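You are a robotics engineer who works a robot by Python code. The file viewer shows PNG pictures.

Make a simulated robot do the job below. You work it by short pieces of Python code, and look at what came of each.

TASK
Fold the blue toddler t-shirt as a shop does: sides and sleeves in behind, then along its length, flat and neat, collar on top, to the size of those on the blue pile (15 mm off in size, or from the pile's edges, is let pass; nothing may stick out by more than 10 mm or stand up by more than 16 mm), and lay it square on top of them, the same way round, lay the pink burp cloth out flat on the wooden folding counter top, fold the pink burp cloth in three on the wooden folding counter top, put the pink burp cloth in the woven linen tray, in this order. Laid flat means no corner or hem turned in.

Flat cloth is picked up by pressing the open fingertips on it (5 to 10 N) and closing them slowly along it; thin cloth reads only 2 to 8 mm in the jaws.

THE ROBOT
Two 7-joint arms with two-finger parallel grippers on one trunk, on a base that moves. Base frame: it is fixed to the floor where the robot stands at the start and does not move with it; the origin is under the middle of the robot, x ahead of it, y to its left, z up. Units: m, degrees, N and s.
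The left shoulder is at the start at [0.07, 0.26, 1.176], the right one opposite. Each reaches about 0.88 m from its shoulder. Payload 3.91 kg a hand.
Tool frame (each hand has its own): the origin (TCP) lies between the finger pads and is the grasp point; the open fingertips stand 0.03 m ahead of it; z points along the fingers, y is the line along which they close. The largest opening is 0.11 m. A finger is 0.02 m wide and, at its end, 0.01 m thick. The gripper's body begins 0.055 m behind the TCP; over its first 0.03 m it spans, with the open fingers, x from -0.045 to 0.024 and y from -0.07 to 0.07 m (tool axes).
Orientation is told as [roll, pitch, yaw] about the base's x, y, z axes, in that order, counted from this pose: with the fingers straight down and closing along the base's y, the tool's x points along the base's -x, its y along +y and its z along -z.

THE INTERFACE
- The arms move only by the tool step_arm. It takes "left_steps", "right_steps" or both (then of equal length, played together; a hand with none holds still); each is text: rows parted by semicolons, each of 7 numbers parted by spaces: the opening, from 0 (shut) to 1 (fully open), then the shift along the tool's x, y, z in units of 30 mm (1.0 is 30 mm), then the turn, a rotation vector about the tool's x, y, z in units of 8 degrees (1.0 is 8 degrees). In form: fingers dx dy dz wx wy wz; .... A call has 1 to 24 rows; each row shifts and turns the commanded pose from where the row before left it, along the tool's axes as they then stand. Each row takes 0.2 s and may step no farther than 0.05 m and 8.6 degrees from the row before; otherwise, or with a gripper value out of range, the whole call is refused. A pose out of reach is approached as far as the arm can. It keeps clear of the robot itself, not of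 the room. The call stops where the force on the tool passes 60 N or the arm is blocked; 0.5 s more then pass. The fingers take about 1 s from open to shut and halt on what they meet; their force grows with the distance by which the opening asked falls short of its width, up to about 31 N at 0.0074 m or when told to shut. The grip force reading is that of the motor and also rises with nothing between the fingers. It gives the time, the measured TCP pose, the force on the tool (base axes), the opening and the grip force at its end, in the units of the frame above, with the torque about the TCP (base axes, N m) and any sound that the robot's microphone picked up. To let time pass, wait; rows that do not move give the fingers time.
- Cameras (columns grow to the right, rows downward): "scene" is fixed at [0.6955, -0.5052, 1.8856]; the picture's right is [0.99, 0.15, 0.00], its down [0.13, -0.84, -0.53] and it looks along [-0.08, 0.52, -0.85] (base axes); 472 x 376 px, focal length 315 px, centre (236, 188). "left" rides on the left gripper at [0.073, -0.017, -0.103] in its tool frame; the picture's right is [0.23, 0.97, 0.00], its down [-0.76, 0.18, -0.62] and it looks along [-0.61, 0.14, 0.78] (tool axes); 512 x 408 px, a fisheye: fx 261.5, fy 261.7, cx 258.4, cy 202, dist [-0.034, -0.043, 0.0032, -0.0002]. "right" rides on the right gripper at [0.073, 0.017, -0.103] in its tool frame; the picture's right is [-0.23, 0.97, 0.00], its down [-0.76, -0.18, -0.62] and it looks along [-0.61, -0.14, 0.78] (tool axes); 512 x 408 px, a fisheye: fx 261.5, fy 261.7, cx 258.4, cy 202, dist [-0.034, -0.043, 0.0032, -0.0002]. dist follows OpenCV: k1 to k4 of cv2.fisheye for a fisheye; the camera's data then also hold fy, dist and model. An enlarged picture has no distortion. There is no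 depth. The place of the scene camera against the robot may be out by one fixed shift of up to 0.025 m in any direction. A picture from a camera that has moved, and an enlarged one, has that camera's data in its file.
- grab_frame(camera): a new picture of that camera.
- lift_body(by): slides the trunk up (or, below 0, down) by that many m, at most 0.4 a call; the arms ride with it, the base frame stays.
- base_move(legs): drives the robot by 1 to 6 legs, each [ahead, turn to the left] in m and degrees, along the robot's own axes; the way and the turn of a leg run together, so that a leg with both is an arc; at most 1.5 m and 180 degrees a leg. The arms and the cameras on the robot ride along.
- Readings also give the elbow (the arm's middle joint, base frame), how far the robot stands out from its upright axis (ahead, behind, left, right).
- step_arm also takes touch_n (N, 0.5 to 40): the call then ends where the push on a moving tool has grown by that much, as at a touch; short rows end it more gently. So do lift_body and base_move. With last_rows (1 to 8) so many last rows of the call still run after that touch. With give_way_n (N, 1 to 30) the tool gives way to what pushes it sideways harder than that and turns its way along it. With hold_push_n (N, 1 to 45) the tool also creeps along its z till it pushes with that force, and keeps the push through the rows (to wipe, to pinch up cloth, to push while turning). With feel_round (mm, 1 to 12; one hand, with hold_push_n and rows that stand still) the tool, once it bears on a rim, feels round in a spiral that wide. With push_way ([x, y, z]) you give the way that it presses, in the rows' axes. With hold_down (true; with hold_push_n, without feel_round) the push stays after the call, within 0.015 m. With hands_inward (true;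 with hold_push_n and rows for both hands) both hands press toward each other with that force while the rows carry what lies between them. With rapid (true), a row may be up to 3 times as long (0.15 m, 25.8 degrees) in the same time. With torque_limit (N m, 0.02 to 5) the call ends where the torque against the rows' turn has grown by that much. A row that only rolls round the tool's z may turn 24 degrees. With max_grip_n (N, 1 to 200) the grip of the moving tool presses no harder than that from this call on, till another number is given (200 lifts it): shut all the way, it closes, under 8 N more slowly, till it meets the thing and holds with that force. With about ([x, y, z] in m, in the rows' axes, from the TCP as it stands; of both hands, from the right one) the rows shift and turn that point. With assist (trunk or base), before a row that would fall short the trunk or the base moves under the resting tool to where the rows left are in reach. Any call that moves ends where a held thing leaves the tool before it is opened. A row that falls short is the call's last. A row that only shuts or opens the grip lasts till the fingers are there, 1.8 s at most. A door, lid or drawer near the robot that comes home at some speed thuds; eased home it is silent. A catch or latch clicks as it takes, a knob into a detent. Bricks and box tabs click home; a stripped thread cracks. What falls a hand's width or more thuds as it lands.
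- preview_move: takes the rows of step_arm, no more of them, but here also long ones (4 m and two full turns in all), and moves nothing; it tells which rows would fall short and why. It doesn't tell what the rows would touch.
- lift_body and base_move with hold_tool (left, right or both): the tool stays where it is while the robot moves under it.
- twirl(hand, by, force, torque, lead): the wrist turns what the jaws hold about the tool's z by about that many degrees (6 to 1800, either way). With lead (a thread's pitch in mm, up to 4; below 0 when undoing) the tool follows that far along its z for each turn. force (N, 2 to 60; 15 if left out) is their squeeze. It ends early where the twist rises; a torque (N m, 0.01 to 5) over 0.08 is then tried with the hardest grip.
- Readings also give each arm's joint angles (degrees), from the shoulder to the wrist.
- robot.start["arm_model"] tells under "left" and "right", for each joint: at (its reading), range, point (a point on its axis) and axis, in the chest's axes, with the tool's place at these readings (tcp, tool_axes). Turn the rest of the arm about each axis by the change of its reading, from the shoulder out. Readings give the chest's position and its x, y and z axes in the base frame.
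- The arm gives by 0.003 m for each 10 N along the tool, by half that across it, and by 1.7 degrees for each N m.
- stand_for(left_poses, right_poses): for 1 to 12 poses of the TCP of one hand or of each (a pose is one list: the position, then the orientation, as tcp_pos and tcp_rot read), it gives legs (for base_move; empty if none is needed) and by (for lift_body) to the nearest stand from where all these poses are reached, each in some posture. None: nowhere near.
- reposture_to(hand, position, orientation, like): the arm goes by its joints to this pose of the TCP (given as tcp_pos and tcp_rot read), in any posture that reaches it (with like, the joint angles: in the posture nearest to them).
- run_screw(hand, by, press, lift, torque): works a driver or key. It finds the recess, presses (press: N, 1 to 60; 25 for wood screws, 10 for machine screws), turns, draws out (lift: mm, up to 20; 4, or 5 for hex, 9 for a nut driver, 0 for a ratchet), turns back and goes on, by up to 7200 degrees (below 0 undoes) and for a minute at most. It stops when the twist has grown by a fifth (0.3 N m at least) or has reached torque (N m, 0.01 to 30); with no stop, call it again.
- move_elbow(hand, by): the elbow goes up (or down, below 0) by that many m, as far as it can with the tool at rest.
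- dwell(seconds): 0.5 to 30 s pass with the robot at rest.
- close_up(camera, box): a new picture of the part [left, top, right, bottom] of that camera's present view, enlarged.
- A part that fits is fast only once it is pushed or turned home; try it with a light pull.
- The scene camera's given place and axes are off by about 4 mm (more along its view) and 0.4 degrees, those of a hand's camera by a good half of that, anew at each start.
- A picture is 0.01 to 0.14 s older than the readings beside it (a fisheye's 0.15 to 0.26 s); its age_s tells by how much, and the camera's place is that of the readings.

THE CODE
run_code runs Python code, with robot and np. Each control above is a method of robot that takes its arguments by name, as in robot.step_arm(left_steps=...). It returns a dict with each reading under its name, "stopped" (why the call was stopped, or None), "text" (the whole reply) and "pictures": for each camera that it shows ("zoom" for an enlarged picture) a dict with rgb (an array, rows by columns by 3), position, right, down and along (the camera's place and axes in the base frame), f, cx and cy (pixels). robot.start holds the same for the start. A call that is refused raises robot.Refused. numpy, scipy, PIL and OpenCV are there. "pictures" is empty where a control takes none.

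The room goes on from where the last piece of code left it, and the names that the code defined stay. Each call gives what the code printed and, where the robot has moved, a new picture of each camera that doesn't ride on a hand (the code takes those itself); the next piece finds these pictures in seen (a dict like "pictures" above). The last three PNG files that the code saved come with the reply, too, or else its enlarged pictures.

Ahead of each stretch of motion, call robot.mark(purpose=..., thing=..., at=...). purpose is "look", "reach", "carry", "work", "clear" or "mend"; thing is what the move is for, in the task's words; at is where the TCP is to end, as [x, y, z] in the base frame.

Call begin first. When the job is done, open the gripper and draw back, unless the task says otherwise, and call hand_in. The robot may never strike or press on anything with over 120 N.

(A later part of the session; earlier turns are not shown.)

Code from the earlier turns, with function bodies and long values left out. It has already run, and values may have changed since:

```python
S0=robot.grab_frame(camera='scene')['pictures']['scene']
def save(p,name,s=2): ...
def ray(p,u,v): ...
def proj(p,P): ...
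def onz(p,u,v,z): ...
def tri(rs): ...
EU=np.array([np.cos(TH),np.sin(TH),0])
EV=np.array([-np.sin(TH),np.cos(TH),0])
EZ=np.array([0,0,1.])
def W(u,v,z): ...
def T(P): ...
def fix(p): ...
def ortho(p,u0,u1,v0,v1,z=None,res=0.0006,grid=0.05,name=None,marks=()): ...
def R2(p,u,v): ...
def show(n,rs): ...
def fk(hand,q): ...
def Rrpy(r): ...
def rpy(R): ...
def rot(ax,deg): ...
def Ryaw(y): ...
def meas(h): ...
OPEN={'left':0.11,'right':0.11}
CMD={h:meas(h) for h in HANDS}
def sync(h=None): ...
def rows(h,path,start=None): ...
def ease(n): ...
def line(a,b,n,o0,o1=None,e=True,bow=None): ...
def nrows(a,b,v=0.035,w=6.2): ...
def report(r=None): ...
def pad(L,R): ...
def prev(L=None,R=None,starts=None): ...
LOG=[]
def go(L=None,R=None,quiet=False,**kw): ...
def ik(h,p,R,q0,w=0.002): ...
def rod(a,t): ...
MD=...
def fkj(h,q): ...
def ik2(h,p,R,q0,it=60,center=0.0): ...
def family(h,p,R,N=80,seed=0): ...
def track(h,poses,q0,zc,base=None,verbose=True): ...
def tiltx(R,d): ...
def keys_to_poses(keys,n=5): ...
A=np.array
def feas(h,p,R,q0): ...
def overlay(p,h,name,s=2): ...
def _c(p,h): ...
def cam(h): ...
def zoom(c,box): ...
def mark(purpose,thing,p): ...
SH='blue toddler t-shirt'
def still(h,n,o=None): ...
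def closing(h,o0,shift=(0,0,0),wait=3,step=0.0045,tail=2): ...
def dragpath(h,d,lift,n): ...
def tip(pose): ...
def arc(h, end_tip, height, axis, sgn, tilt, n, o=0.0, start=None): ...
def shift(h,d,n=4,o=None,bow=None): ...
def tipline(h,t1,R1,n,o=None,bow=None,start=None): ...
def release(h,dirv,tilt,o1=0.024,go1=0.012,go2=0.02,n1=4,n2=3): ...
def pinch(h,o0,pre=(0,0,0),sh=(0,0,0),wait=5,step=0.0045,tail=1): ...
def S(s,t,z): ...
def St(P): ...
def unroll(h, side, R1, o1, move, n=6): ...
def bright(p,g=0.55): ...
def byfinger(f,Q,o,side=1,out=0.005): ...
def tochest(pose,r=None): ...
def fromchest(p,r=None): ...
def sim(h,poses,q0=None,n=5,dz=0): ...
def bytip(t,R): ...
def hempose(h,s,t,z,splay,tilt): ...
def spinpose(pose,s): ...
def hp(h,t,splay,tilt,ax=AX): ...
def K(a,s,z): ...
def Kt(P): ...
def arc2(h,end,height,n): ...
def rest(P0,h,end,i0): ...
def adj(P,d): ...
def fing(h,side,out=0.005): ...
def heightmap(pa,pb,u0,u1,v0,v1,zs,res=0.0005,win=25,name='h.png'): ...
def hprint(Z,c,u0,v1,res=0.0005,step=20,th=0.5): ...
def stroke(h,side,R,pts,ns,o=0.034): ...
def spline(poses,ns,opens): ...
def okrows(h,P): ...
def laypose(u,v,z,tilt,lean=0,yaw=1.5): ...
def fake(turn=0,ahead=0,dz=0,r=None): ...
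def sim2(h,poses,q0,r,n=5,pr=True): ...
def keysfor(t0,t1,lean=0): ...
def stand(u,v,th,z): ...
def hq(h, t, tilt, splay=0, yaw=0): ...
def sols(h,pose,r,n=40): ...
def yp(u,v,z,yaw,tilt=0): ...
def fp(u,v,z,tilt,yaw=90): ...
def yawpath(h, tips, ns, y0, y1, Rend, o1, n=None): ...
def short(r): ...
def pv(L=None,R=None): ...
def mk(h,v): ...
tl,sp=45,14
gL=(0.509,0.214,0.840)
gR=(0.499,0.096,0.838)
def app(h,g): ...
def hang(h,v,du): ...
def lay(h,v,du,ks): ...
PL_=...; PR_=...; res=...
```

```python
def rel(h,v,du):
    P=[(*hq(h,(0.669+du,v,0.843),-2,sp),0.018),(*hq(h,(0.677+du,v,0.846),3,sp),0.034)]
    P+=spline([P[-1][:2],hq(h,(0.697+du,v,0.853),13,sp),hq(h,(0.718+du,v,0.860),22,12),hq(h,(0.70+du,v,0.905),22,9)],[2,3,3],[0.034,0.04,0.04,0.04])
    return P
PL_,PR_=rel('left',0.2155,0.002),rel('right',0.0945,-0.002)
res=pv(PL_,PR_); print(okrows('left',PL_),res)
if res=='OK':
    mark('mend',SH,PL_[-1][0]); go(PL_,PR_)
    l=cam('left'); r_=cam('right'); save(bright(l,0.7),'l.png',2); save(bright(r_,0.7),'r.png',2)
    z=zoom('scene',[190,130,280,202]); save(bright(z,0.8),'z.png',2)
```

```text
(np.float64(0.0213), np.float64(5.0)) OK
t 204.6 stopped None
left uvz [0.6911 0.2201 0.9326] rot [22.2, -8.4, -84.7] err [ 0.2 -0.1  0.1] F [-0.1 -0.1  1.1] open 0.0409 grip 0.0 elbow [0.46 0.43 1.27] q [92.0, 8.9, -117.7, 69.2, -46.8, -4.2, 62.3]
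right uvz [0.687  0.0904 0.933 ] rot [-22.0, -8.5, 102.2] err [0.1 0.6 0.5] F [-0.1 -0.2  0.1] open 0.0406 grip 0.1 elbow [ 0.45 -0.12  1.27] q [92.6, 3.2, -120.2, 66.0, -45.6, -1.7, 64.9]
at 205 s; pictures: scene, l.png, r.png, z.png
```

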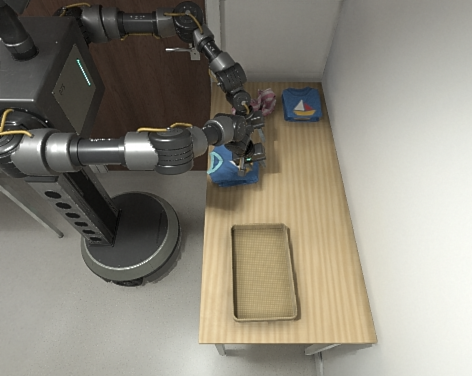

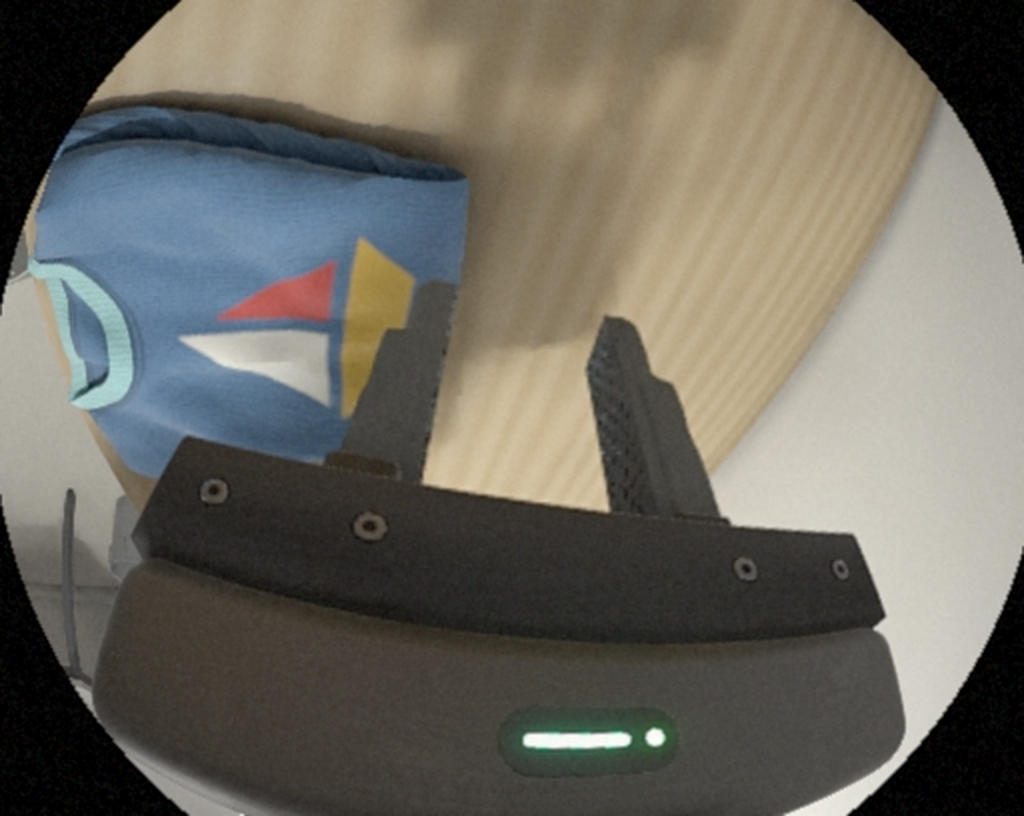

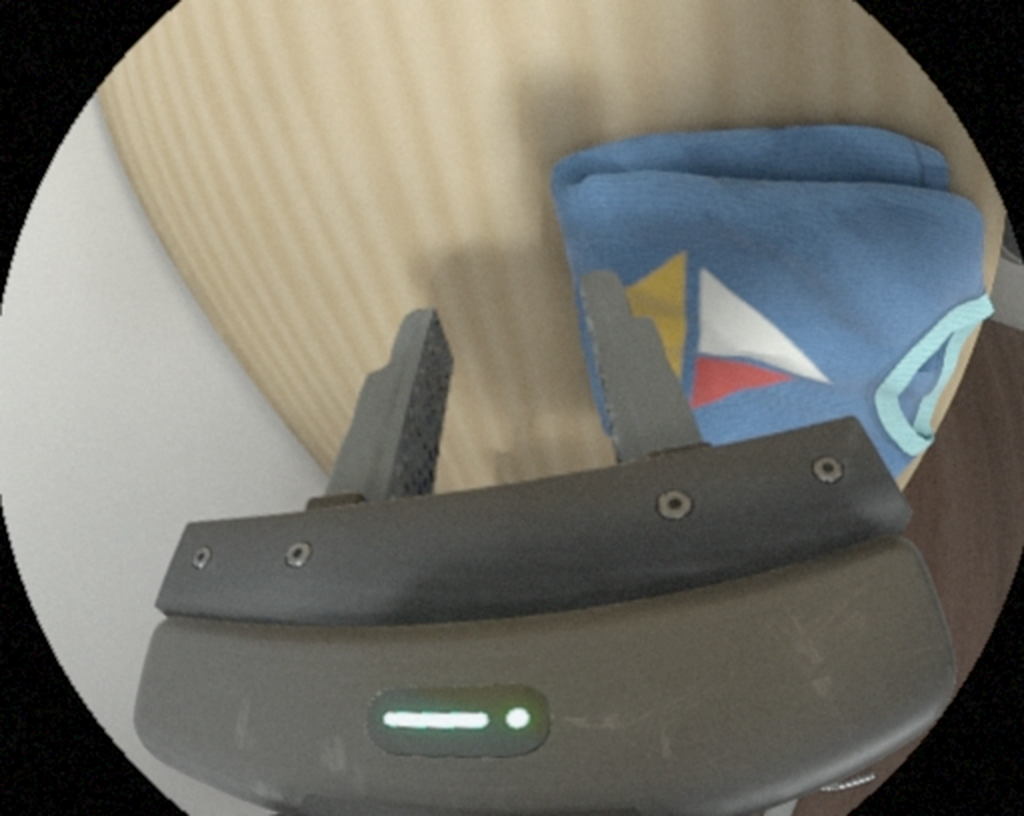

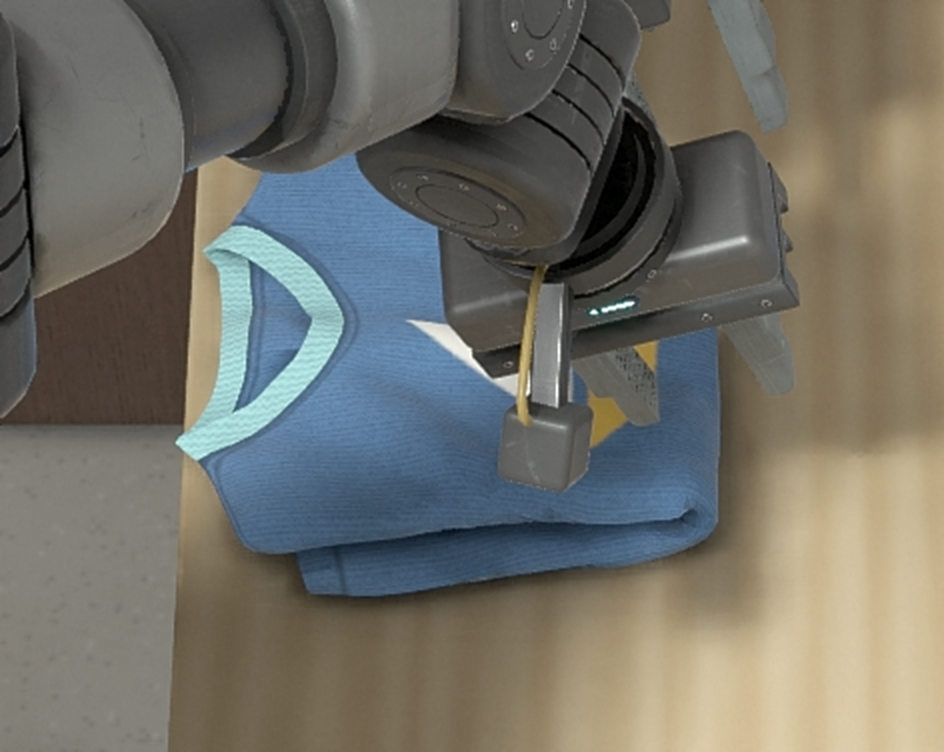

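```python
show('sailtip',[R2(z,405,320),R2(l,180,339),R2(r_,830,383)])
show('redtip',[R2(l,218,320),R2(r_,793,378)])
show('white base R',[R2(l,331,407),R2(r_,703,268)])
show('white base C',[R2(l,328,335),R2(r_,699,352)])
show('hull R',[R2(z,592,448),R2(l,344,419),R2(r_,686,252)])
show('collarR',[R2(z,176,442),R2(r_,993,310)])
show('collarL',[R2(z,205,248),R2(l,30,264),R2(r_,932,440)])
show('neck',[R2(z,345,322),R2(l,133,365),R2(r_,875,397)])
show('shoulderR',[R2(z,248,548),R2(r_,980,212)])
show('hemR',[R2(z,305,592),R2(r_,945,160)])
show('foldR',[R2(z,715,535),R2(r_,555,172)])
show('foldR hole',[R2(z,690,513),R2(r_,570,185)])
zl=zoom('left',[10,30,250,270]); save(bright(zl,0.6),'zl.png',2)
zr=zoom('right',[265,40,505,280]); save(bright(zr,0.7),'zr.png',2)
ortho(zl,0.48,0.73,0.04,0.29,z=0.84,res=0.0003,grid=0.02,name='o.png')
```

```text
sailtip [0.5857 0.1698 0.8431] [0.001  0.0006 0.0009]
redtip [0.6034 0.1743 0.8396] [0.0003 0.0003]
white base R [0.6487 0.1169 0.8431] [0.0011 0.0011]
white base C [0.6494 0.162  0.8423] [0.0005 0.0005]
hull R [0.6562 0.108  0.8439] [0.0028 0.0004 0.0026]
collarR [0.4961 0.1235 0.8253] [0.001 0.001]
collarL [0.5042 0.2163 0.8291] [0.0008 0.0008 0.001 ]
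neck [0.5627 0.1658 0.8499] [0.0026 0.0011 0.0026]
shoulderR [0.5259 0.0709 0.8329] [0.0029 0.0029]
hemR [0.5468 0.0553 0.8272] [0.0039 0.0039]
foldR [0.7082 0.0866 0.8162] [0.0021 0.0021]
foldR hole [0.6974 0.0855 0.8329] [0.0017 0.0017]
at 205 s; pictures: zl.png, zr.png, o.png
```

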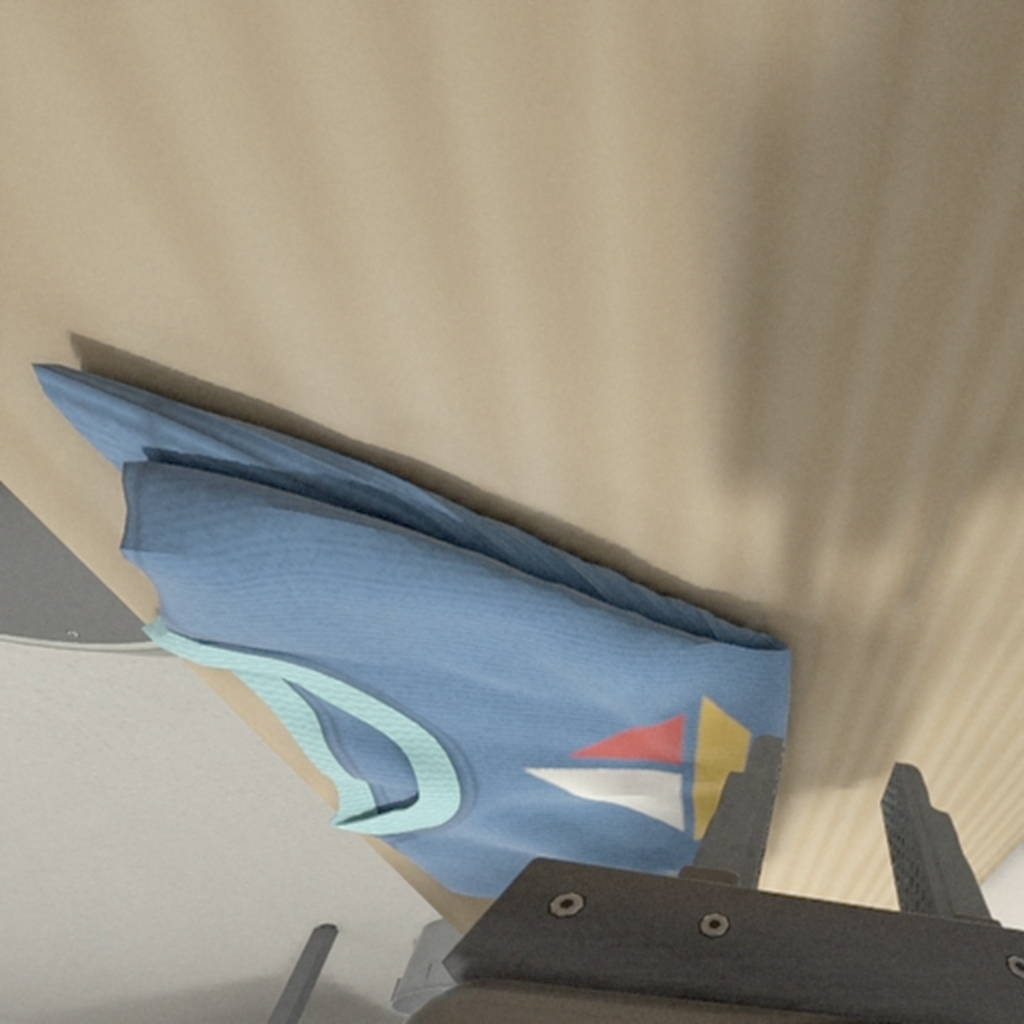

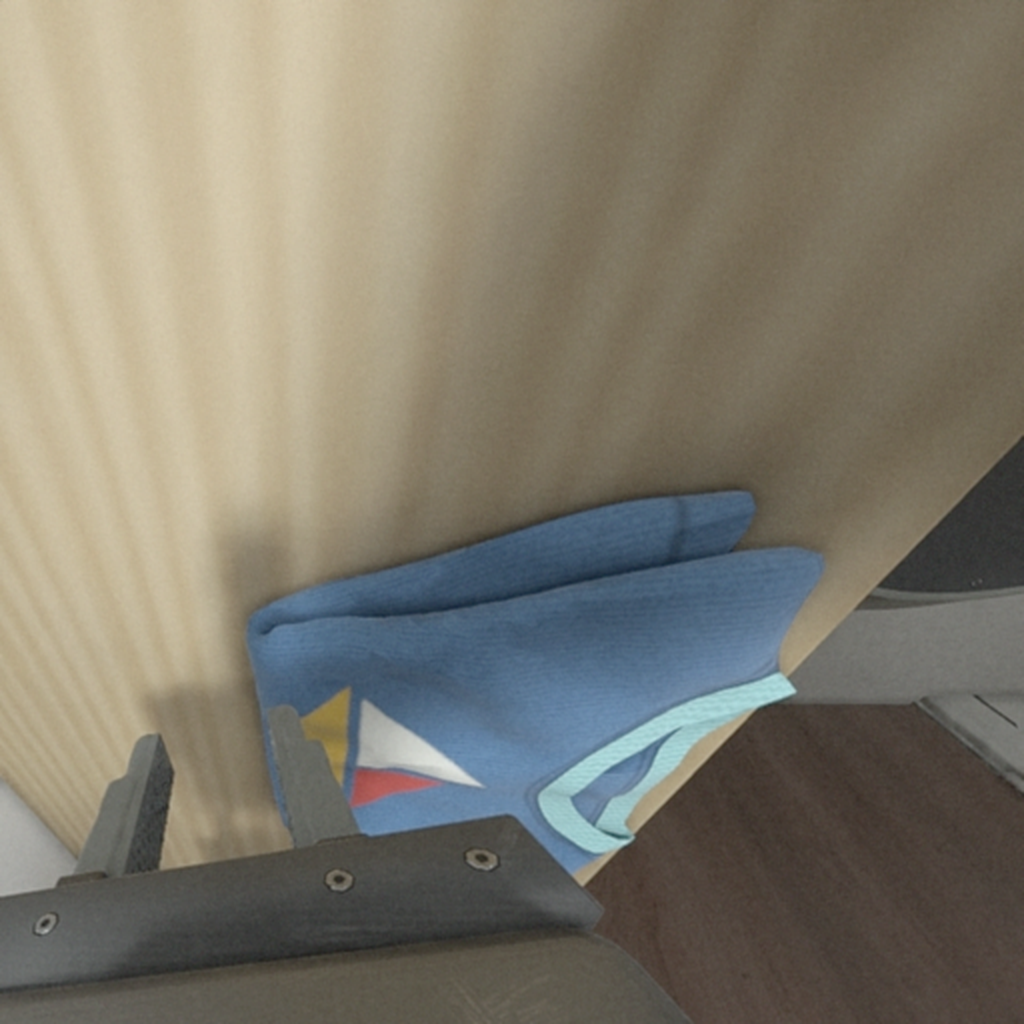

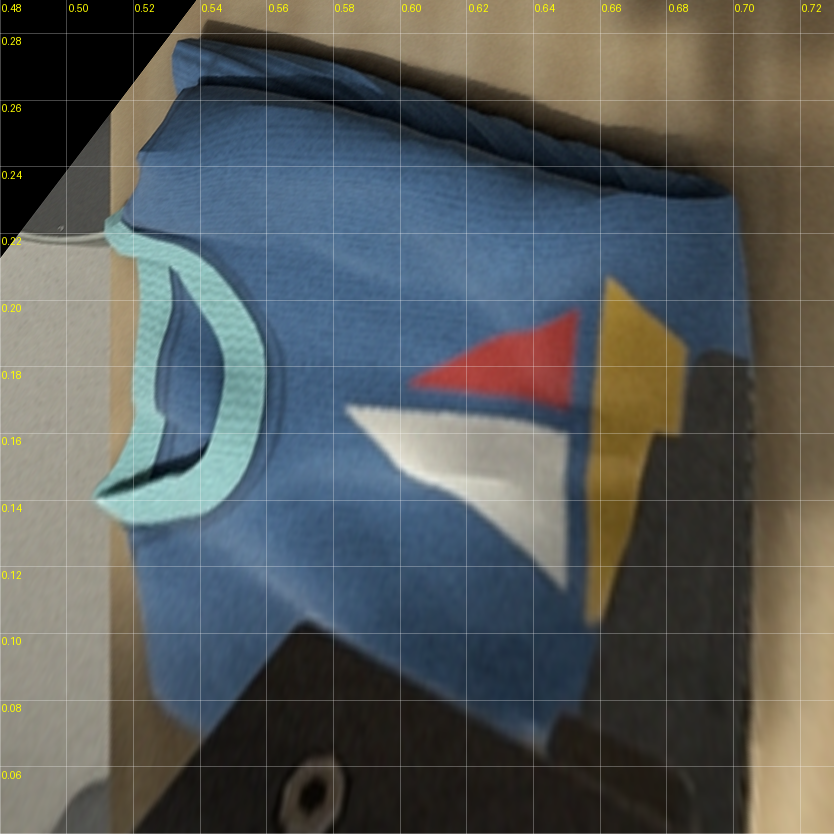

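```python
def at(p,x,y,zz):
    o,d=R2(p,x,y); return np.round(T(o+d*(zz-o[2])/d[2]),3)
print('hemL',at(zl,35,367,0.826),at(zl,35,367,0.835))
print('shL',at(zl,128,463,0.832),at(zl,128,463,0.842),'sh2',at(zl,122,547,0.83))
print('foldL',at(zl,788,650,0.83),at(zl,788,650,0.84))
print('midL hem',at(zl,430,490,0.828),'midL top',at(zl,430,537,0.84))
print('hemR',at(zr,752,495,0.826),'shR',at(zr,822,558,0.83),'foldR',at(zr,250,620,0.83),'midR hem',at(zr,480,543,0.826),'midR top',at(zr,480,607,0.838))
print(np.round(T(zl['position']),3),np.round(T(zr['position']),3))
ortho(S0,0.45,1.05,-0.15,0.68,z=0.823,res=0.0008,grid=0.05,name='o.png')
ortho(zr,0.48,0.73,0.03,0.28,z=0.83,res=0.0003,grid=0.02,name='o2.png')
```

```text
hemL [0.524 0.275 0.826] [0.53  0.277 0.835]
shL [0.53  0.261 0.832] [0.537 0.264 0.842] sh2 [0.515 0.241 0.83 ]
foldL [0.703 0.227 0.83 ] [0.699 0.231 0.84 ]
midL hem [0.587 0.265 0.828] midL top [0.586 0.257 0.84 ]
hemR [0.544 0.058 0.826] shR [0.521 0.076 0.83 ] foldR [0.704 0.081 0.83 ] midR hem [0.612 0.061 0.826] midR top [0.608 0.079 0.838]
[0.64  0.309 1.007] [0.637 0.002 1.01 ]
at 205 s; pictures: o.png, o2.png
```

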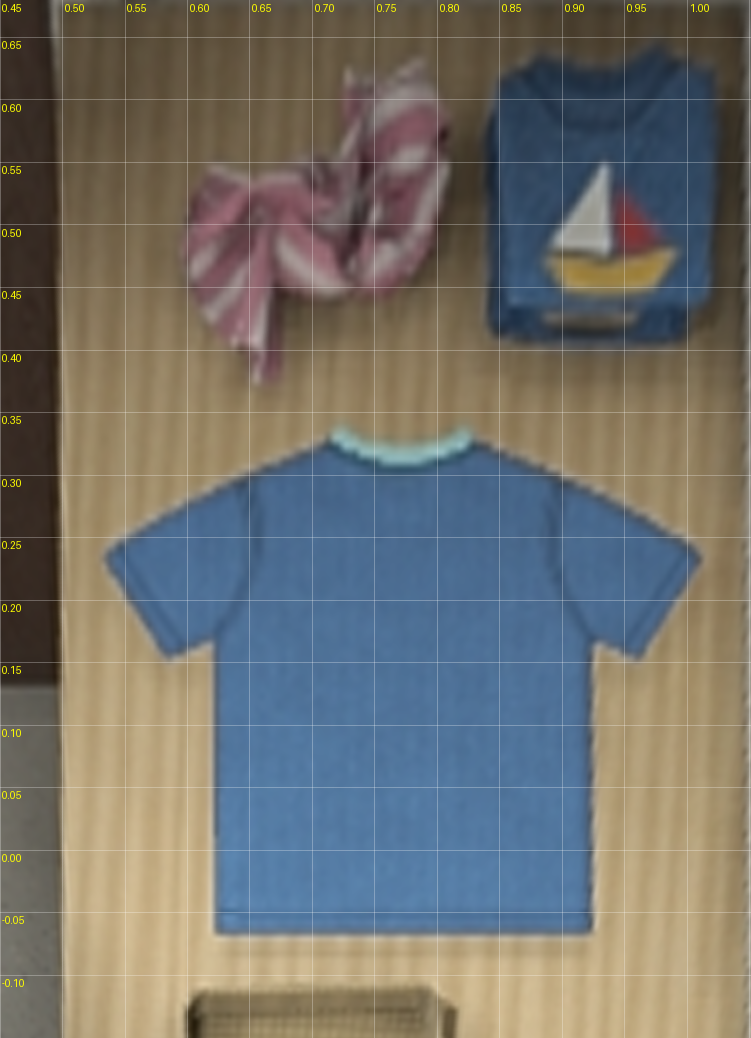

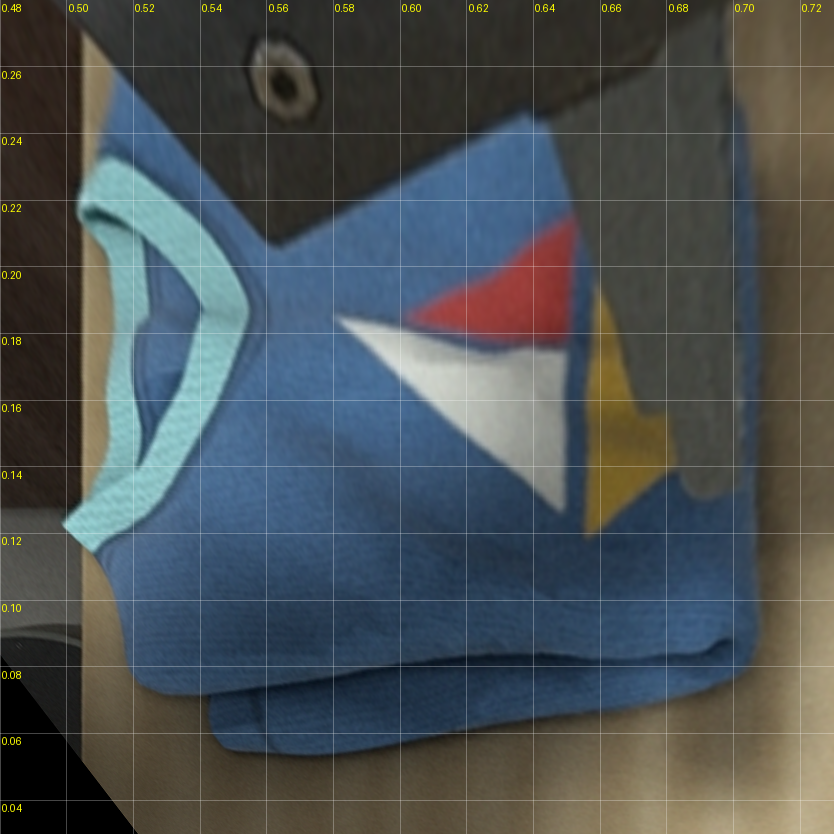

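```python
def cp(h,u,v,z,tilt,lean,yaw=None):
    yaw=(0 if h=='left' else 180) if yaw is None else yaw
    return bytip(W(u,v,z),rot(EU,tilt)@rot(EV,-lean)@Ryaw(yaw))
def segd(a,b,c,d):
    s=np.linspace(0,1,9)[:,None]; P=a+(b-a)*s; Q=c+(d-c)*s
    return np.linalg.norm(P[:,None]-Q[None],axis=2).min()
def chain(h,q,r):
    p,R,pts,_=fkj(h,q); F=lambda x:T(fromchest(x,r))
    cam_=p+R@A([0.075,0,-0.105])
    return [(F(pts[1]),F(pts[3]),0.065),(F(pts[3]),F(pts[4]),0.055),(F(pts[4]),F(pts[6]),0.05),(F(pts[6]),F(p-0.09*R[:,2]),0.042),
            (F(p+R@A([-0.01,-0.05,-0.07])),F(p+R@A([-0.01,0.05,-0.07])),0.036),(F(cam_),F(cam_),0.025),(F(p-0.05*R[:,2]),F(p+0.02*R[:,2]),0.015)]
def track(h,poses,q0,r,n=3):
    q=A(q0,float); lo,hi=MD[h][5].T; out=[]
    for ps in keys_to_poses(poses,n):
        p,R=tochest(ps,r); q,e,pts=ik2(h,p,R,q,it=12,center=0.3); q,e,pts=ik2(h,p,R,q,it=25)
        out.append((q.copy(),e,np.min(np.minimum(q-lo,hi-q))))
    return out
def assess(KL,KR,r,qL=(90,5,-120,70,-50,0,130),qR=(90,5,-120,60,-50,0,130),n=2):
    a=track('left',[KL[0]]+KL,qL,r,n)[n:]; b=track('right',[KR[0]]+KR,qR,r,n)[n:]
    dm=9;wl=9
    for (ql,_,_),(qr,_,_) in zip(a,b):
        cl,cr=chain('left',ql,r),chain('right',qr,r)
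        dm=min(dm,min(segd(x[0],x[1],y[0],y[1])-x[2]-y[2] for x in cl for y in cr))
        wl=min(wl,min(min(1.05-max(x[0][0],x[1][0])-x[2],0.69-max(x[0][1],x[1][1])-x[2]) for x in cl+cr))
    return dict(eL=round(max(x[1] for x in a),4),eR=round(max(x[1] for x in b),4),mL=round(min(x[2] for x in a)),mR=round(min(x[2] for x in b)),d=round(dm,3),wall=round(wl,3)),a,b
import itertools,time
t0=time.time(); res=[]
for vb,th,lL,lR,tl in itertools.product((0.15,0.22,0.28),(15,25),(35,45),(20,30),(25,40)):
    r0=stand(0.255,vb,th,1.22)
    KL=[cp('left',0.855,v,z,t,lL) for v,z,t in((0.40,1.04,10),(0.49,0.94,tl*0.7),(0.565,0.875,tl))]
    KR=[cp('right',0.995,v,z,t,lR) for v,z,t in((0.40,1.04,10),(0.49,0.94,tl*0.7),(0.565,0.875,tl))]
    s_,a,b=assess(KL,KR,r0); res.append(((vb,th,lL,lR,tl),s_))
    if time.time()-t0>100: break
for k,s_ in res:
    if s_['eL']<0.003 and s_['eR']<0.003: print(k,s_)
print(len(res),time.time()-t0)
print(sorted(res,key=lambda x:x[1]['eL']+x[1]['eR'])[:5])
```

```text
(0.22, 25, 35, 20, 40) {'eL': np.float64(0.0001), 'eR': np.float64(0.0001), 'mL': 13, 'mR': 19, 'd': np.float64(0.038), 'wall': np.float64(0.006)}
(0.22, 25, 35, 30, 25) {'eL': np.float64(0.0), 'eR': np.float64(0.0001), 'mL': 13, 'mR': 0, 'd': np.float64(-0.007), 'wall': np.float64(-0.007)}
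(0.22, 25, 35, 30, 40) {'eL': np.float64(0.0001), 'eR': np.float64(0.0), 'mL': 13, 'mR': 22, 'd': np.float64(0.026), 'wall': np.float64(0.033)}
(0.22, 25, 45, 20, 40) {'eL': np.float64(0.0001), 'eR': np.float64(0.0001), 'mL': 16, 'mR': 19, 'd': np.float64(0.077), 'wall': np.float64(0.002)}
(0.22, 25, 45, 30, 25) {'eL': np.float64(0.0001), 'eR': np.float64(0.0001), 'mL': 16, 'mR': 0, 'd': np.float64(0.034), 'wall': np.float64(-0.047)}
(0.22, 25, 45, 30, 40) {'eL': np.float64(0.0001), 'eR': np.float64(0.0), 'mL': 16, 'mR': 22, 'd': np.float64(0.051), 'wall': np.float64(0.002)}
(0.28, 15, 35, 20, 40) {'eL': np.float64(0.0002), 'eR': np.float64(0.0001), 'mL': 6, 'mR': 9, 'd': np.float64(-0.002), 'wall': np.float64(0.006)}
(0.28, 15, 35, 30, 40) {'eL': np.float64(0.0002), 'eR': np.float64(0.0), 'mL': 6, 'mR': 15, 'd': np.float64(0.002), 'wall': np.float64(0.033)}
(0.28, 15, 45, 20, 40) {'eL': np.float64(0.0), 'eR': np.float64(0.0001), 'mL': 1, 'mR': 9, 'd': np.float64(0.03), 'wall': np.float64(0.006)}
(0.28, 15, 45, 30, 40) {'eL': np.float64(0.0), 'eR': np.float64(0.0), 'mL': 1, 'mR': 15, 'd': np.float64(0.033), 'wall': np.float64(0.03)}
(0.28, 25, 35, 20, 25) {'eL': np.float64(0.0002), 'eR': np.float64(0.0), 'mL': 6, 'mR': 21, 'd': np.float64(0.045), 'wall': np.float64(-0.02)}
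(0.28, 25, 35, 20, 40) {'eL': np.float64(0.0002), 'eR': np.float64(0.0), 'mL': 6, 'mR': 24, 'd': np.float64(0.057), 'wall': np.float64(0.006)}
(0.28, 25, 35, 30, 25) {'eL': np.float64(0.0002), 'eR': np.float64(0.0), 'mL': 6, 'mR': 24, 'd': np.float64(0.031), 'wall': np.float64(-0.02)}
(0.28, 25, 35, 30, 40) {'eL': np.float64(0.0002), 'eR': np.float64(0.0), 'mL': 6, 'mR': 24, 'd': np.float64(0.032), 'wall': np.float64(0.033)}
(0.28, 25, 45, 20, 25) {'eL': np.float64(0.0001), 'eR': np.float64(0.0), 'mL': 9, 'mR': 21, 'd': np.float64(0.08), 'wall': np.float64(-0.06)}
(0.28, 25, 45, 20, 40) {'eL': np.float64(0.0001), 'eR': np.float64(0.0), 'mL': 9, 'mR': 24, 'd': np.float64(0.08), 'wall': np.float64(-0.004)}
(0.28, 25, 45, 30, 25) {'eL': np.float64(0.0001), 'eR': np.float64(0.0), 'mL': 9, 'mR': 24, 'd': np.float64(0.051), 'wall': np.float64(-0.06)}
(0.28, 25, 45, 30, 40) {'eL': np.float64(0.0001), 'eR': np.float64(0.0), 'mL': 9, 'mR': 24, 'd': np.float64(0.051), 'wall': np.float64(-0.004)}
48 2.5790553092956543
[((0.28, 15, 45, 30, 40), {'eL': np.float64(0.0), 'eR': np.float64(0.0), 'mL': 1, 'mR': 15, 'd': np.float64(0.033), 'wall': np.float64(0.03)}), ((0.22, 25, 35, 30, 25), {'eL': np.float64(0.0), 'eR': np.float64(0.0001), 'mL': 13, 'mR': 0, 'd': np.float64(-0.007), 'wall': np.float64(-0.007)}), ((0.22, 25, 35, 30, 40), {'eL': np.float64(0.0001), 'eR': np.float64(0.0), 'mL': 13, 'mR': 22, 'd': np.float64(0.026), 'wall': np.float64(0.033)}), ((0.22, 25, 45, 30, 40), {'eL': np.float64(0.0001), 'eR': np.float64(0.0), 'mL': 16, 'mR': 22, 'd': np.float64(0.051), 'wall': np.float64(0.002)}), ((0.28, 15, 45, 20, 40), {'eL': np.float64(0.0), 'eR': np.float64(0.0001), 'mL': 1, 'mR': 9, 'd': np.float64(0.03), 'wall': np.float64(0.006)})]
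at 205 s; pictures: none, as the robot has not moved
```

```python
import re
def parse(t):
    d={}
    for ln in t.split('\n'):
        if ':' in ln:
            k,v=ln.split(':',1)
            try: d[k]=eval(v)
            except: d[k]=v
    return d
for t in LOG[:62]:
    d=parse(t)
    if 'left_tcp_pos' in d:
        print(d['time'],'L',np.round(T(d['left_tcp_pos']),3),np.round(d['left_tcp_rot']),d['left_opening'],'R',np.round(T(d['right_tcp_pos']),3),np.round(d['right_tcp_rot']),d['right_opening'])
def vp(u,v,z,yaw,tu=0,tv=0):
    # fingertips at u,v,z; tu: fingers lean toward +u, tv: toward +v
    return bytip(W(u,v,z),rot(EU,tv)@rot(EV,-tu)@Ryaw(yaw))
for yl,tv in((-10,0),(-20,0),(-10,-8),(-30,0)):
    PL_=spline([CMD['left'],vp(0.58,0.16,0.92,(yl-90)/2,8,-6),vp(0.528,0.10,0.865,yl,0,tv),vp(0.528,0.10,0.825,yl,0,tv)],[6,7,2],[0.04,0.036,0.034,0.034])
    PR_=spline([CMD['right'],vp(0.60,-0.04,0.94,55,8,6),vp(0.53,-0.10,0.96,20,0,3)],[6,7],[0.04,0.036,0.034])
    print(yl,tv,okrows('left',PL_),okrows('right',PR_),pv(PL_,PR_))
```

```text
5.5 L [0.457 0.438 1.257] [0. 0. 0.] 0.11 R [ 0.367 -0.202  0.98 ] [  0.   0. -90.] 0.033
17.1 L [0.571 0.215 0.858] [ -0.   0. -49.] 0.034 R [ 0.642 -0.049  0.858] [ -0.   0. -81.] 0.033
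18.2 L [0.57  0.214 0.853] [ -0.   0. -49.] 0.034 R [ 0.642 -0.05   0.853] [  0.   0. -81.] 0.033
23.1 L [0.569 0.221 0.853] [  0.  -0. -49.] 0.0036 R [ 0.64  -0.049  0.853] [  0.  -0. -81.] 0.0038
25.0 L [0.514 0.222 0.862] [  0.   0. -49.] 0.0036 R [ 0.585 -0.05   0.858] [  0.  -0. -81.] 0.0036
28.1 L [0.69  0.207 0.927] [ -24.   26. -102.] 0.0035 R [ 0.653 -0.049  0.879] [-23.   0. -81.] 0.0036
31.7 L [0.74  0.215 0.865] [ -28.    0. -114.] 0.0035 R [ 0.673 -0.05   0.86 ] [-33.   0. -82.] 0.0035
33.2 L [0.716 0.215 0.864] [ -28.    0. -114.] 0.0035 R [ 0.654 -0.05   0.863] [-33.   0. -82.] 0.0035
35.3 L [0.627 0.232 0.927] [-10.  -0. -91.] 0.0035 R [ 0.654 -0.05   0.863] [-33.   0. -82.] 0.0035
37.3 L [0.549 0.226 0.914] [ -0.  -0. -64.] 0.0034 R [ 0.654 -0.05   0.863] [-33.   0. -82.] 0.0036
39.9 L [0.68  0.23  0.917] [-19.   2. -98.] 0.0034 R [ 0.654 -0.05   0.863] [-33.   0. -82.] 0.0035
41.3 L [0.71  0.222 0.865] [ -28.    0. -114.] 0.0034 R [ 0.654 -0.05   0.863] [-33.   0. -82.] 0.0035
43.5 L [0.738 0.204 0.87 ] [ -28.   -0. -114.] 0.0244 R [ 0.686 -0.05   0.868] [-33.  -0. -82.] 0.0237
47.2 L [0.758 0.187 0.859] [   0.    0. -111.] 0.0442 R [ 0.723 -0.048  0.859] [ -0.   0. -82.] 0.0393
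49.8 L [0.86  0.215 0.97 ] [   0.    0. -110.] 0.0342 R [ 0.83  -0.044  0.969] [  0.   0. -76.] 0.0335
51.5 L [0.906 0.215 0.859] [  -0.   -0. -110.] 0.0272 R [ 0.863 -0.032  0.858] [  0.   0. -76.] 0.0274
54.3 L [0.896 0.221 0.853] [   1.   -0. -110.] 0.0043 R [ 0.851 -0.033  0.853] [  0.  -0. -76.] 0.0001
58.4 L [0.895 0.222 0.863] [   0.   -0. -110.] 0.0041 R [ 0.848 -0.034  0.859] [  0.  -0. -76.] 0.036
62.8 L [0.894 0.222 0.863] [   0.   -0. -110.] 0.0038 R [ 0.848 -0.033  0.853] [  0.  -0. -76.] 0.0039
65.9 L [0.752 0.199 0.918] [ 30.  27. -55.] 0.0036 R [ 0.803 -0.037  0.873] [ 26.   0. -76.] 0.0036
68.1 L [0.71  0.204 0.867] [ 36.   0. -42.] 0.0036 R [ 0.789 -0.039  0.861] [ 38.   0. -76.] 0.0036
69.6 L [0.682 0.199 0.867] [ 36.   0. -42.] 0.0036 R [ 0.771 -0.041  0.862] [ 38.   0. -76.] 0.0036
72.5 L [0.678 0.199 0.876] [  0.  -0. -49.] 0.0346 R [ 0.767 -0.041  0.87 ] [  0.   0. -76.] 0.0347
76.6 L [0.664 0.228 0.868] [  0.  -0. -76.] 0.0 R [ 0.735 -0.041  0.871] [-18.  -0. -76.] 0.0347
79.6 L [0.741 0.22  1.   ] [   0.   -0. -102.] 0.0342 R [ 0.677 -0.057  0.968] [  0.   0. -47.] 0.0347
82.9 L [0.722 0.083 0.86 ] [  -0.    0. -168.] 0.0904 R [ 0.801 -0.129  0.99 ] [  -0.   -0. -156.] 0.0347
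86.0 L [0.737 0.081 0.853] [   0.    0. -138.] 0.0904 R [ 0.8   -0.129  0.99 ] [  -0.    0. -156.] 0.0347
88.8 L [0.744 0.1   0.853] [  0.   0. -82.] 0.0904 R [ 0.8   -0.129  0.99 ] [  -0.    0. -156.] 0.0347
90.3 L [0.743 0.091 0.853] [  0.   0. -91.] 0.0904 R [ 0.8   -0.129  0.99 ] [  -0.    0. -156.] 0.0347
94.1 L [0.87 0.13 0.88] [  0.  -3. -88.] 0.0343 R [0.857 0.018 0.88 ] [-0. -3. 92.] 0.0347
95.2 L [0.867 0.131 0.86 ] [  0.  -3. -88.] 0.0343 R [0.855 0.019 0.86 ] [-0. -3. 92.] 0.0347
98.8 L [0.858 0.131 0.855] [  0.  -3. -88.] 0.0048 R [0.846 0.022 0.855] [-0. -3. 92.] 0.0038
100.1 L [0.849 0.133 0.893] [  3.  -3. -89.] 0.0042 R [0.836 0.022 0.893] [-3. -3. 91.] 0.0036
103.7 L [0.644 0.173 0.967] [ 19.  -6. -94.] 0.0041 R [0.622 0.061 0.966] [-18.  -6.  90.] 0.0036
106.5 L [0.601 0.182 0.874] [ 26.  -7. -97.] 0.0041 R [0.58  0.068 0.873] [-26.  -7.  90.] 0.0035
109.9 L [0.599 0.181 0.886] [-12.  -4. -93.] 0.0351 R [0.578 0.07  0.885] [12. -4. 86.] 0.0344
113.2 L [0.567 0.179 0.879] [-12.  -4. -93.] 0.0342 R [0.545 0.08  0.879] [12. -4. 85.] 0.0336
116.0 L [0.661 0.17  0.99 ] [ -0.   0. -93.] 0.0342 R [ 0.62 -0.1   0.98] [-0.  0. 87.] 0.0335
122.1 L [0.675 0.095 0.863] [ -3.   0. -98.] 0.0431 R [ 0.534 -0.212  0.98 ] [ 0.  0. 67.] 0.0335
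123.5 L [0.675 0.095 0.855] [ -3.   0. -98.] 0.043 R [ 0.533 -0.212  0.98 ] [ 0.  0. 67.] 0.0335
128.3 L [0.667 0.098 0.855] [ -3.  -0. -98.] 0.0043 R [ 0.533 -0.212  0.98 ] [ 0.  0. 67.] 0.0335
130.4 L [0.658 0.101 0.943] [ -8.   0. -98.] 0.0043 R [ 0.534 -0.212  0.98 ] [ 0.  0. 67.] 0.0335
132.9 L [0.642 0.114 1.074] [-14.   0. -96.] 0.0043 R [ 0.533 -0.212  0.98 ] [ 0.  0. 67.] 0.0335
139.4 L [0.927 0.59  1.106] [20. -0. 10.] 0.0042 R [ 0.533 -0.211  0.98 ] [ 0.  0. 67.] 0.0335
144.8 L [0.927 0.586 1.041] [28. -0. 10.] 0.0042 R [ 0.534 -0.211  0.98 ] [ 0.  0. 67.] 0.0335
147.2 L [0.927 0.524 1.001] [34.  0. 10.] 0.0042 R [ 0.534 -0.211  0.98 ] [ 0.  0. 67.] 0.0335
150.3 L [0.927 0.407 0.9  ] [45. -0. 10.] 0.0042 R [ 0.534 -0.211  0.98 ] [ 0.  0. 67.] 0.0335
155.6 L [0.82 0.15 1.15] [  0.   0. -92.] 0.0042 R [ 0.533 -0.211  0.98 ] [ 0.  0. 67.] 0.0335
158.6 L [0.54  0.363 1.149] [  0.   0. -74.] 0.0041 R [ 0.378 -0.068  0.98 ] [ 0.  0. 85.] 0.0335
166.4 L [0.679 0.15  1.065] [-10.   0.  98.] 0.0041 R [ 0.377 -0.068  0.98 ] [ 0.  0. 85.] 0.0335
169.3 L [0.507 0.15  0.882] [ 0. -0. 99.] 0.0041 R [ 0.377 -0.068  0.98 ] [ 0.  0. 85.] 0.0335
171.1 L [0.507 0.15  0.914] [ 0. -0. 99.] 0.04 R [ 0.377 -0.068  0.98 ] [ 0.  0. 85.] 0.0335
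174.7 L [0.659 0.209 0.895] [ 12.  -6. -83.] 0.0 R [0.625 0.083 0.894] [-12.  -6. 100.] 0.0
175.9 L [0.659 0.208 0.865] [ 12.  -6. -83.] 0.0 R [0.625 0.083 0.864] [-12.  -6. 100.] 0.0
178.8 L [0.645 0.24  0.856] [ 12.  -6. -83.] 0.0 R [0.626 0.084 0.858] [-12.  -6. 100.] 0.0
182.5 L [0.478 0.221 0.928] [ 43. -10. -91.] 0.0797 R [0.478 0.086 0.927] [-43. -10. 108.] 0.0799
184.6 L [0.489 0.221 0.862] [ 46. -10. -91.] 0.0797 R [0.478 0.088 0.859] [-46. -10. 109.] 0.077
192.8 L [0.489 0.221 0.862] [ 45. -10. -91.] 0.0081 R [0.479 0.088 0.859] [-46. -10. 109.] 0.0087
195.8 L [0.462 0.222 1.065] [  8. -14. -83.] 0.0078 R [0.456 0.086 1.065] [ -8. -14. 101.] 0.0085
202.0 L [0.669 0.223 0.872] [ -4. -14. -80.] 0.0078 R [0.665 0.087 0.871] [  4. -14.  98.] 0.0085
204.6 L [0.691 0.22  0.933] [ 22.  -8. -85.] 0.0409 R [0.687 0.09  0.933] [-22.  -8. 102.] 0.0406
-10 0 (np.float64(0.0268), np.float64(7.48)) (np.float64(0.034), np.float64(6.69)) OK
-20 0 (np.float64(0.0268), np.float64(6.69)) (np.float64(0.034), np.float64(6.69)) OK
-10 -8 (np.float64(0.0268), np.float64(7.48)) (np.float64(0.034), np.float64(6.69)) OK
-30 0 (np.float64(0.0267), np.float64(5.92)) (np.float64(0.034), np.float64(6.69)) OK
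at 205 s; pictures: scene
```

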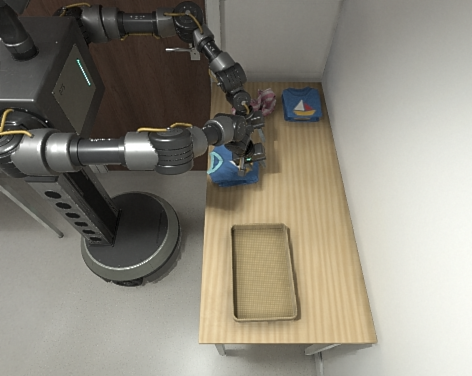

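```python
PL_=spline([CMD['left'],vp(0.58,0.16,0.91,-50,8,-6),vp(0.528,0.100,0.862,-10,0,0)],[6,7],[0.04,0.036,0.034])
PR_=spline([CMD['right'],vp(0.60,-0.03,0.935,55,8,6),vp(0.52,-0.09,0.95,20,0,3)],[6,7],[0.04,0.036,0.034])
if pv(PL_,PR_)=='OK':
    mark('mend',SH,W(0.528,0.10,0.855)); go(PL_,PR_)
    l=cam('left'); save(bright(l,0.7),'l.png',2)
    zl=zoom('left',[160,20,340,200]); ortho(zl,0.48,0.60,0.03,0.15,z=0.83,res=0.00015,grid=0.01,name='o.png')
    z=zoom('scene',[190,130,280,202]); save(bright(z,0.8),'z.png',2)
```

```text
t 207.7 stopped None
left uvz [0.5283 0.099  0.8931] rot [0.1, 0.4, -1.2] err [ 0.3 -1.   1.1] F [-0.4  0.2  0.2] open 0.0349 grip 0.0 elbow [0.44 0.31 1.22] q [83.2, -9.2, -104.0, 64.6, -75.8, -0.3, 155.2]
right uvz [ 0.521  -0.0925  0.9805] rot [3.1, -0.9, 28.9] err [ 1.  -0.9  0.5] F [-0.2  0.4  0.2] open 0.0346 grip 0.1 elbow [ 0.4  -0.3   1.32] q [99.9, 32.1, -112.0, 103.5, -69.0, 5.6, 139.8]
at 208 s; pictures: scene, l.png, o.png, z.png
```

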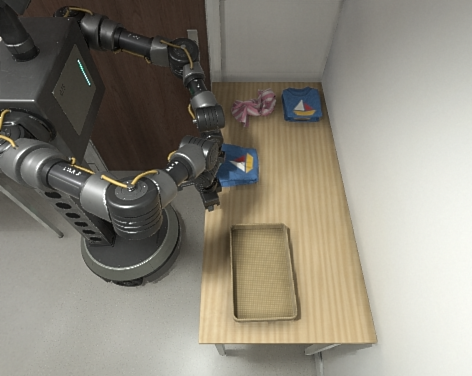

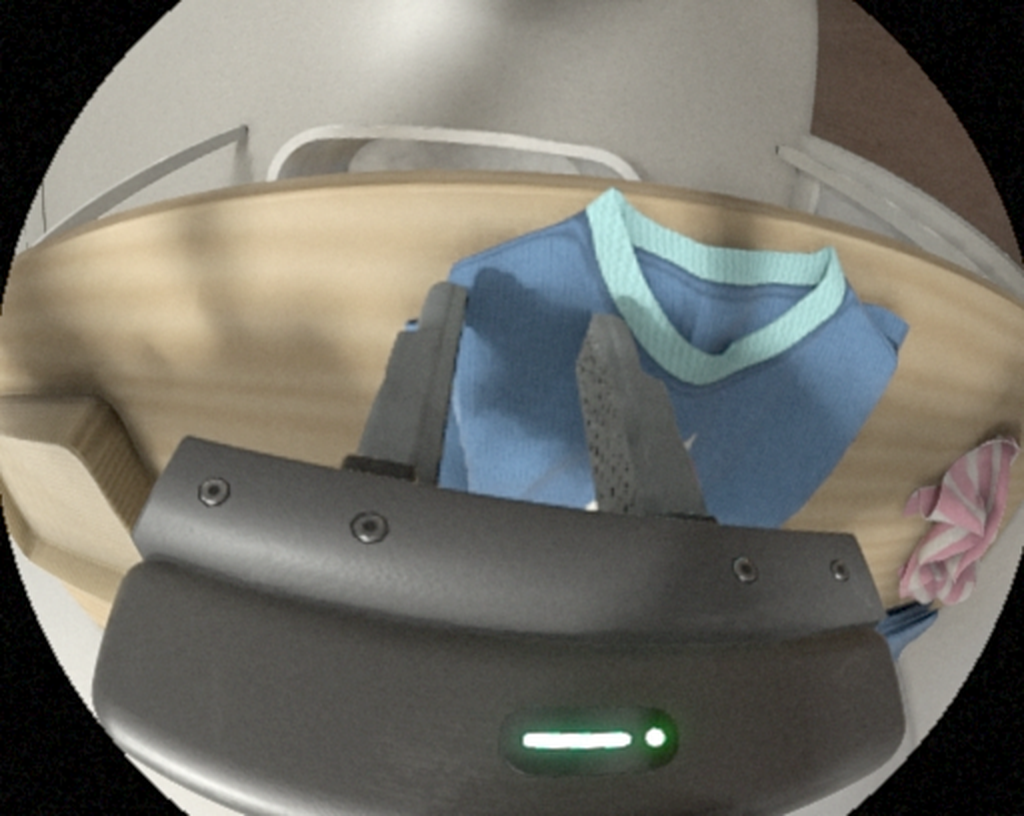

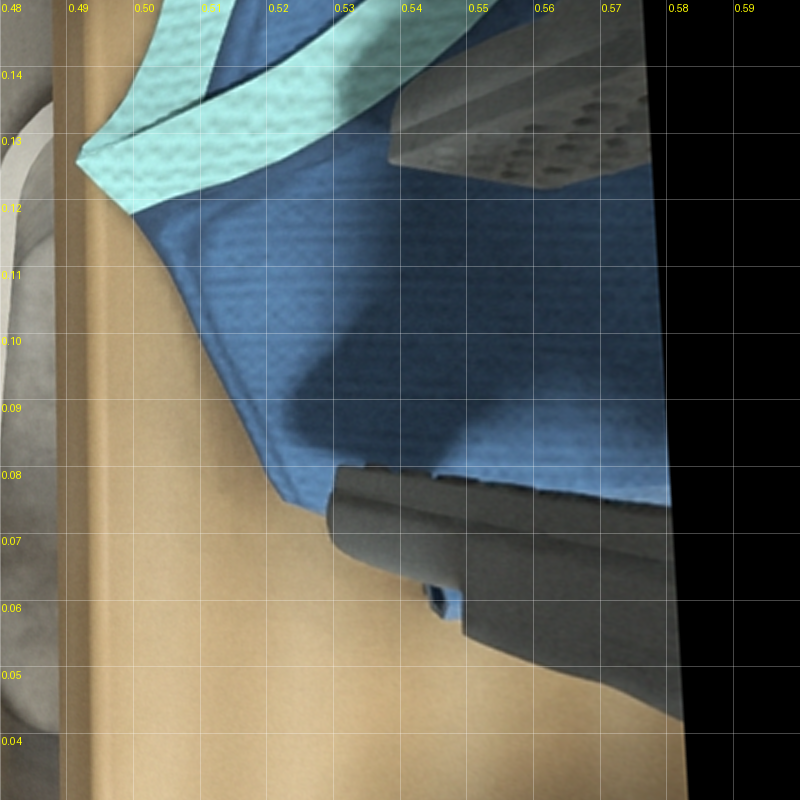

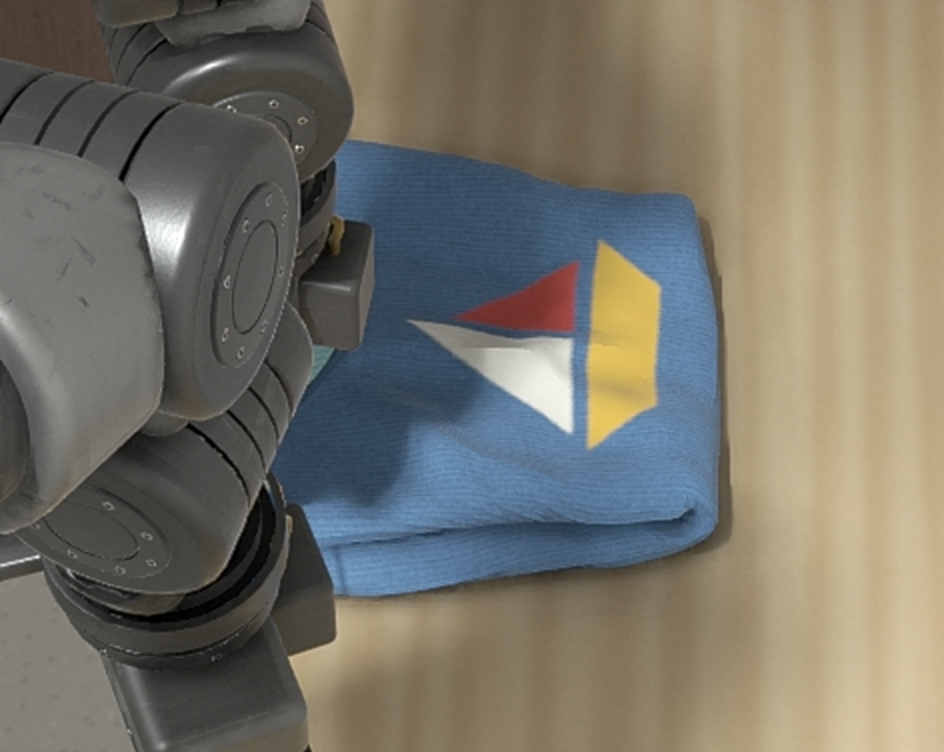

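```python
g=vp(0.526,0.097,0.829,-8)
go(line(CMD['left'],g,4,0.034),quiet=True)
r=go(pinch('left',0.034,wait=6),hold_push_n=7); sync('left'); CMD['left']=(CMD['left'][0]-0.002*EZ,CMD['left'][1]); OPEN['left']=0
l=cam('left'); save(bright(l,0.7),'l.png',2)
```

```text
t 214.5 stopped None
left uvz [0.5259 0.0965 0.855 ] rot [0.4, 0.2, 0.8] err [-0.1 -0.5 -4. ] F [-0.3  0.9  5.9] open 0.0036 grip 30.8 elbow [0.44 0.3  1.19] q [79.0, -10.7, -105.7, 59.6, -73.3, -2.6, 154.3]
right uvz [ 0.5206 -0.0923  0.9807] rot [3.0, -1.0, 29.0] err [ 0.6 -0.7  0.7] F [-0.2  0.3  0.4] open 0.0346 grip 0.1 elbow [ 0.4  -0.3   1.32] q [99.9, 32.1, -111.9, 103.4, -69.0, 5.6, 139.7]
at 214 s; pictures: scene, l.png
```

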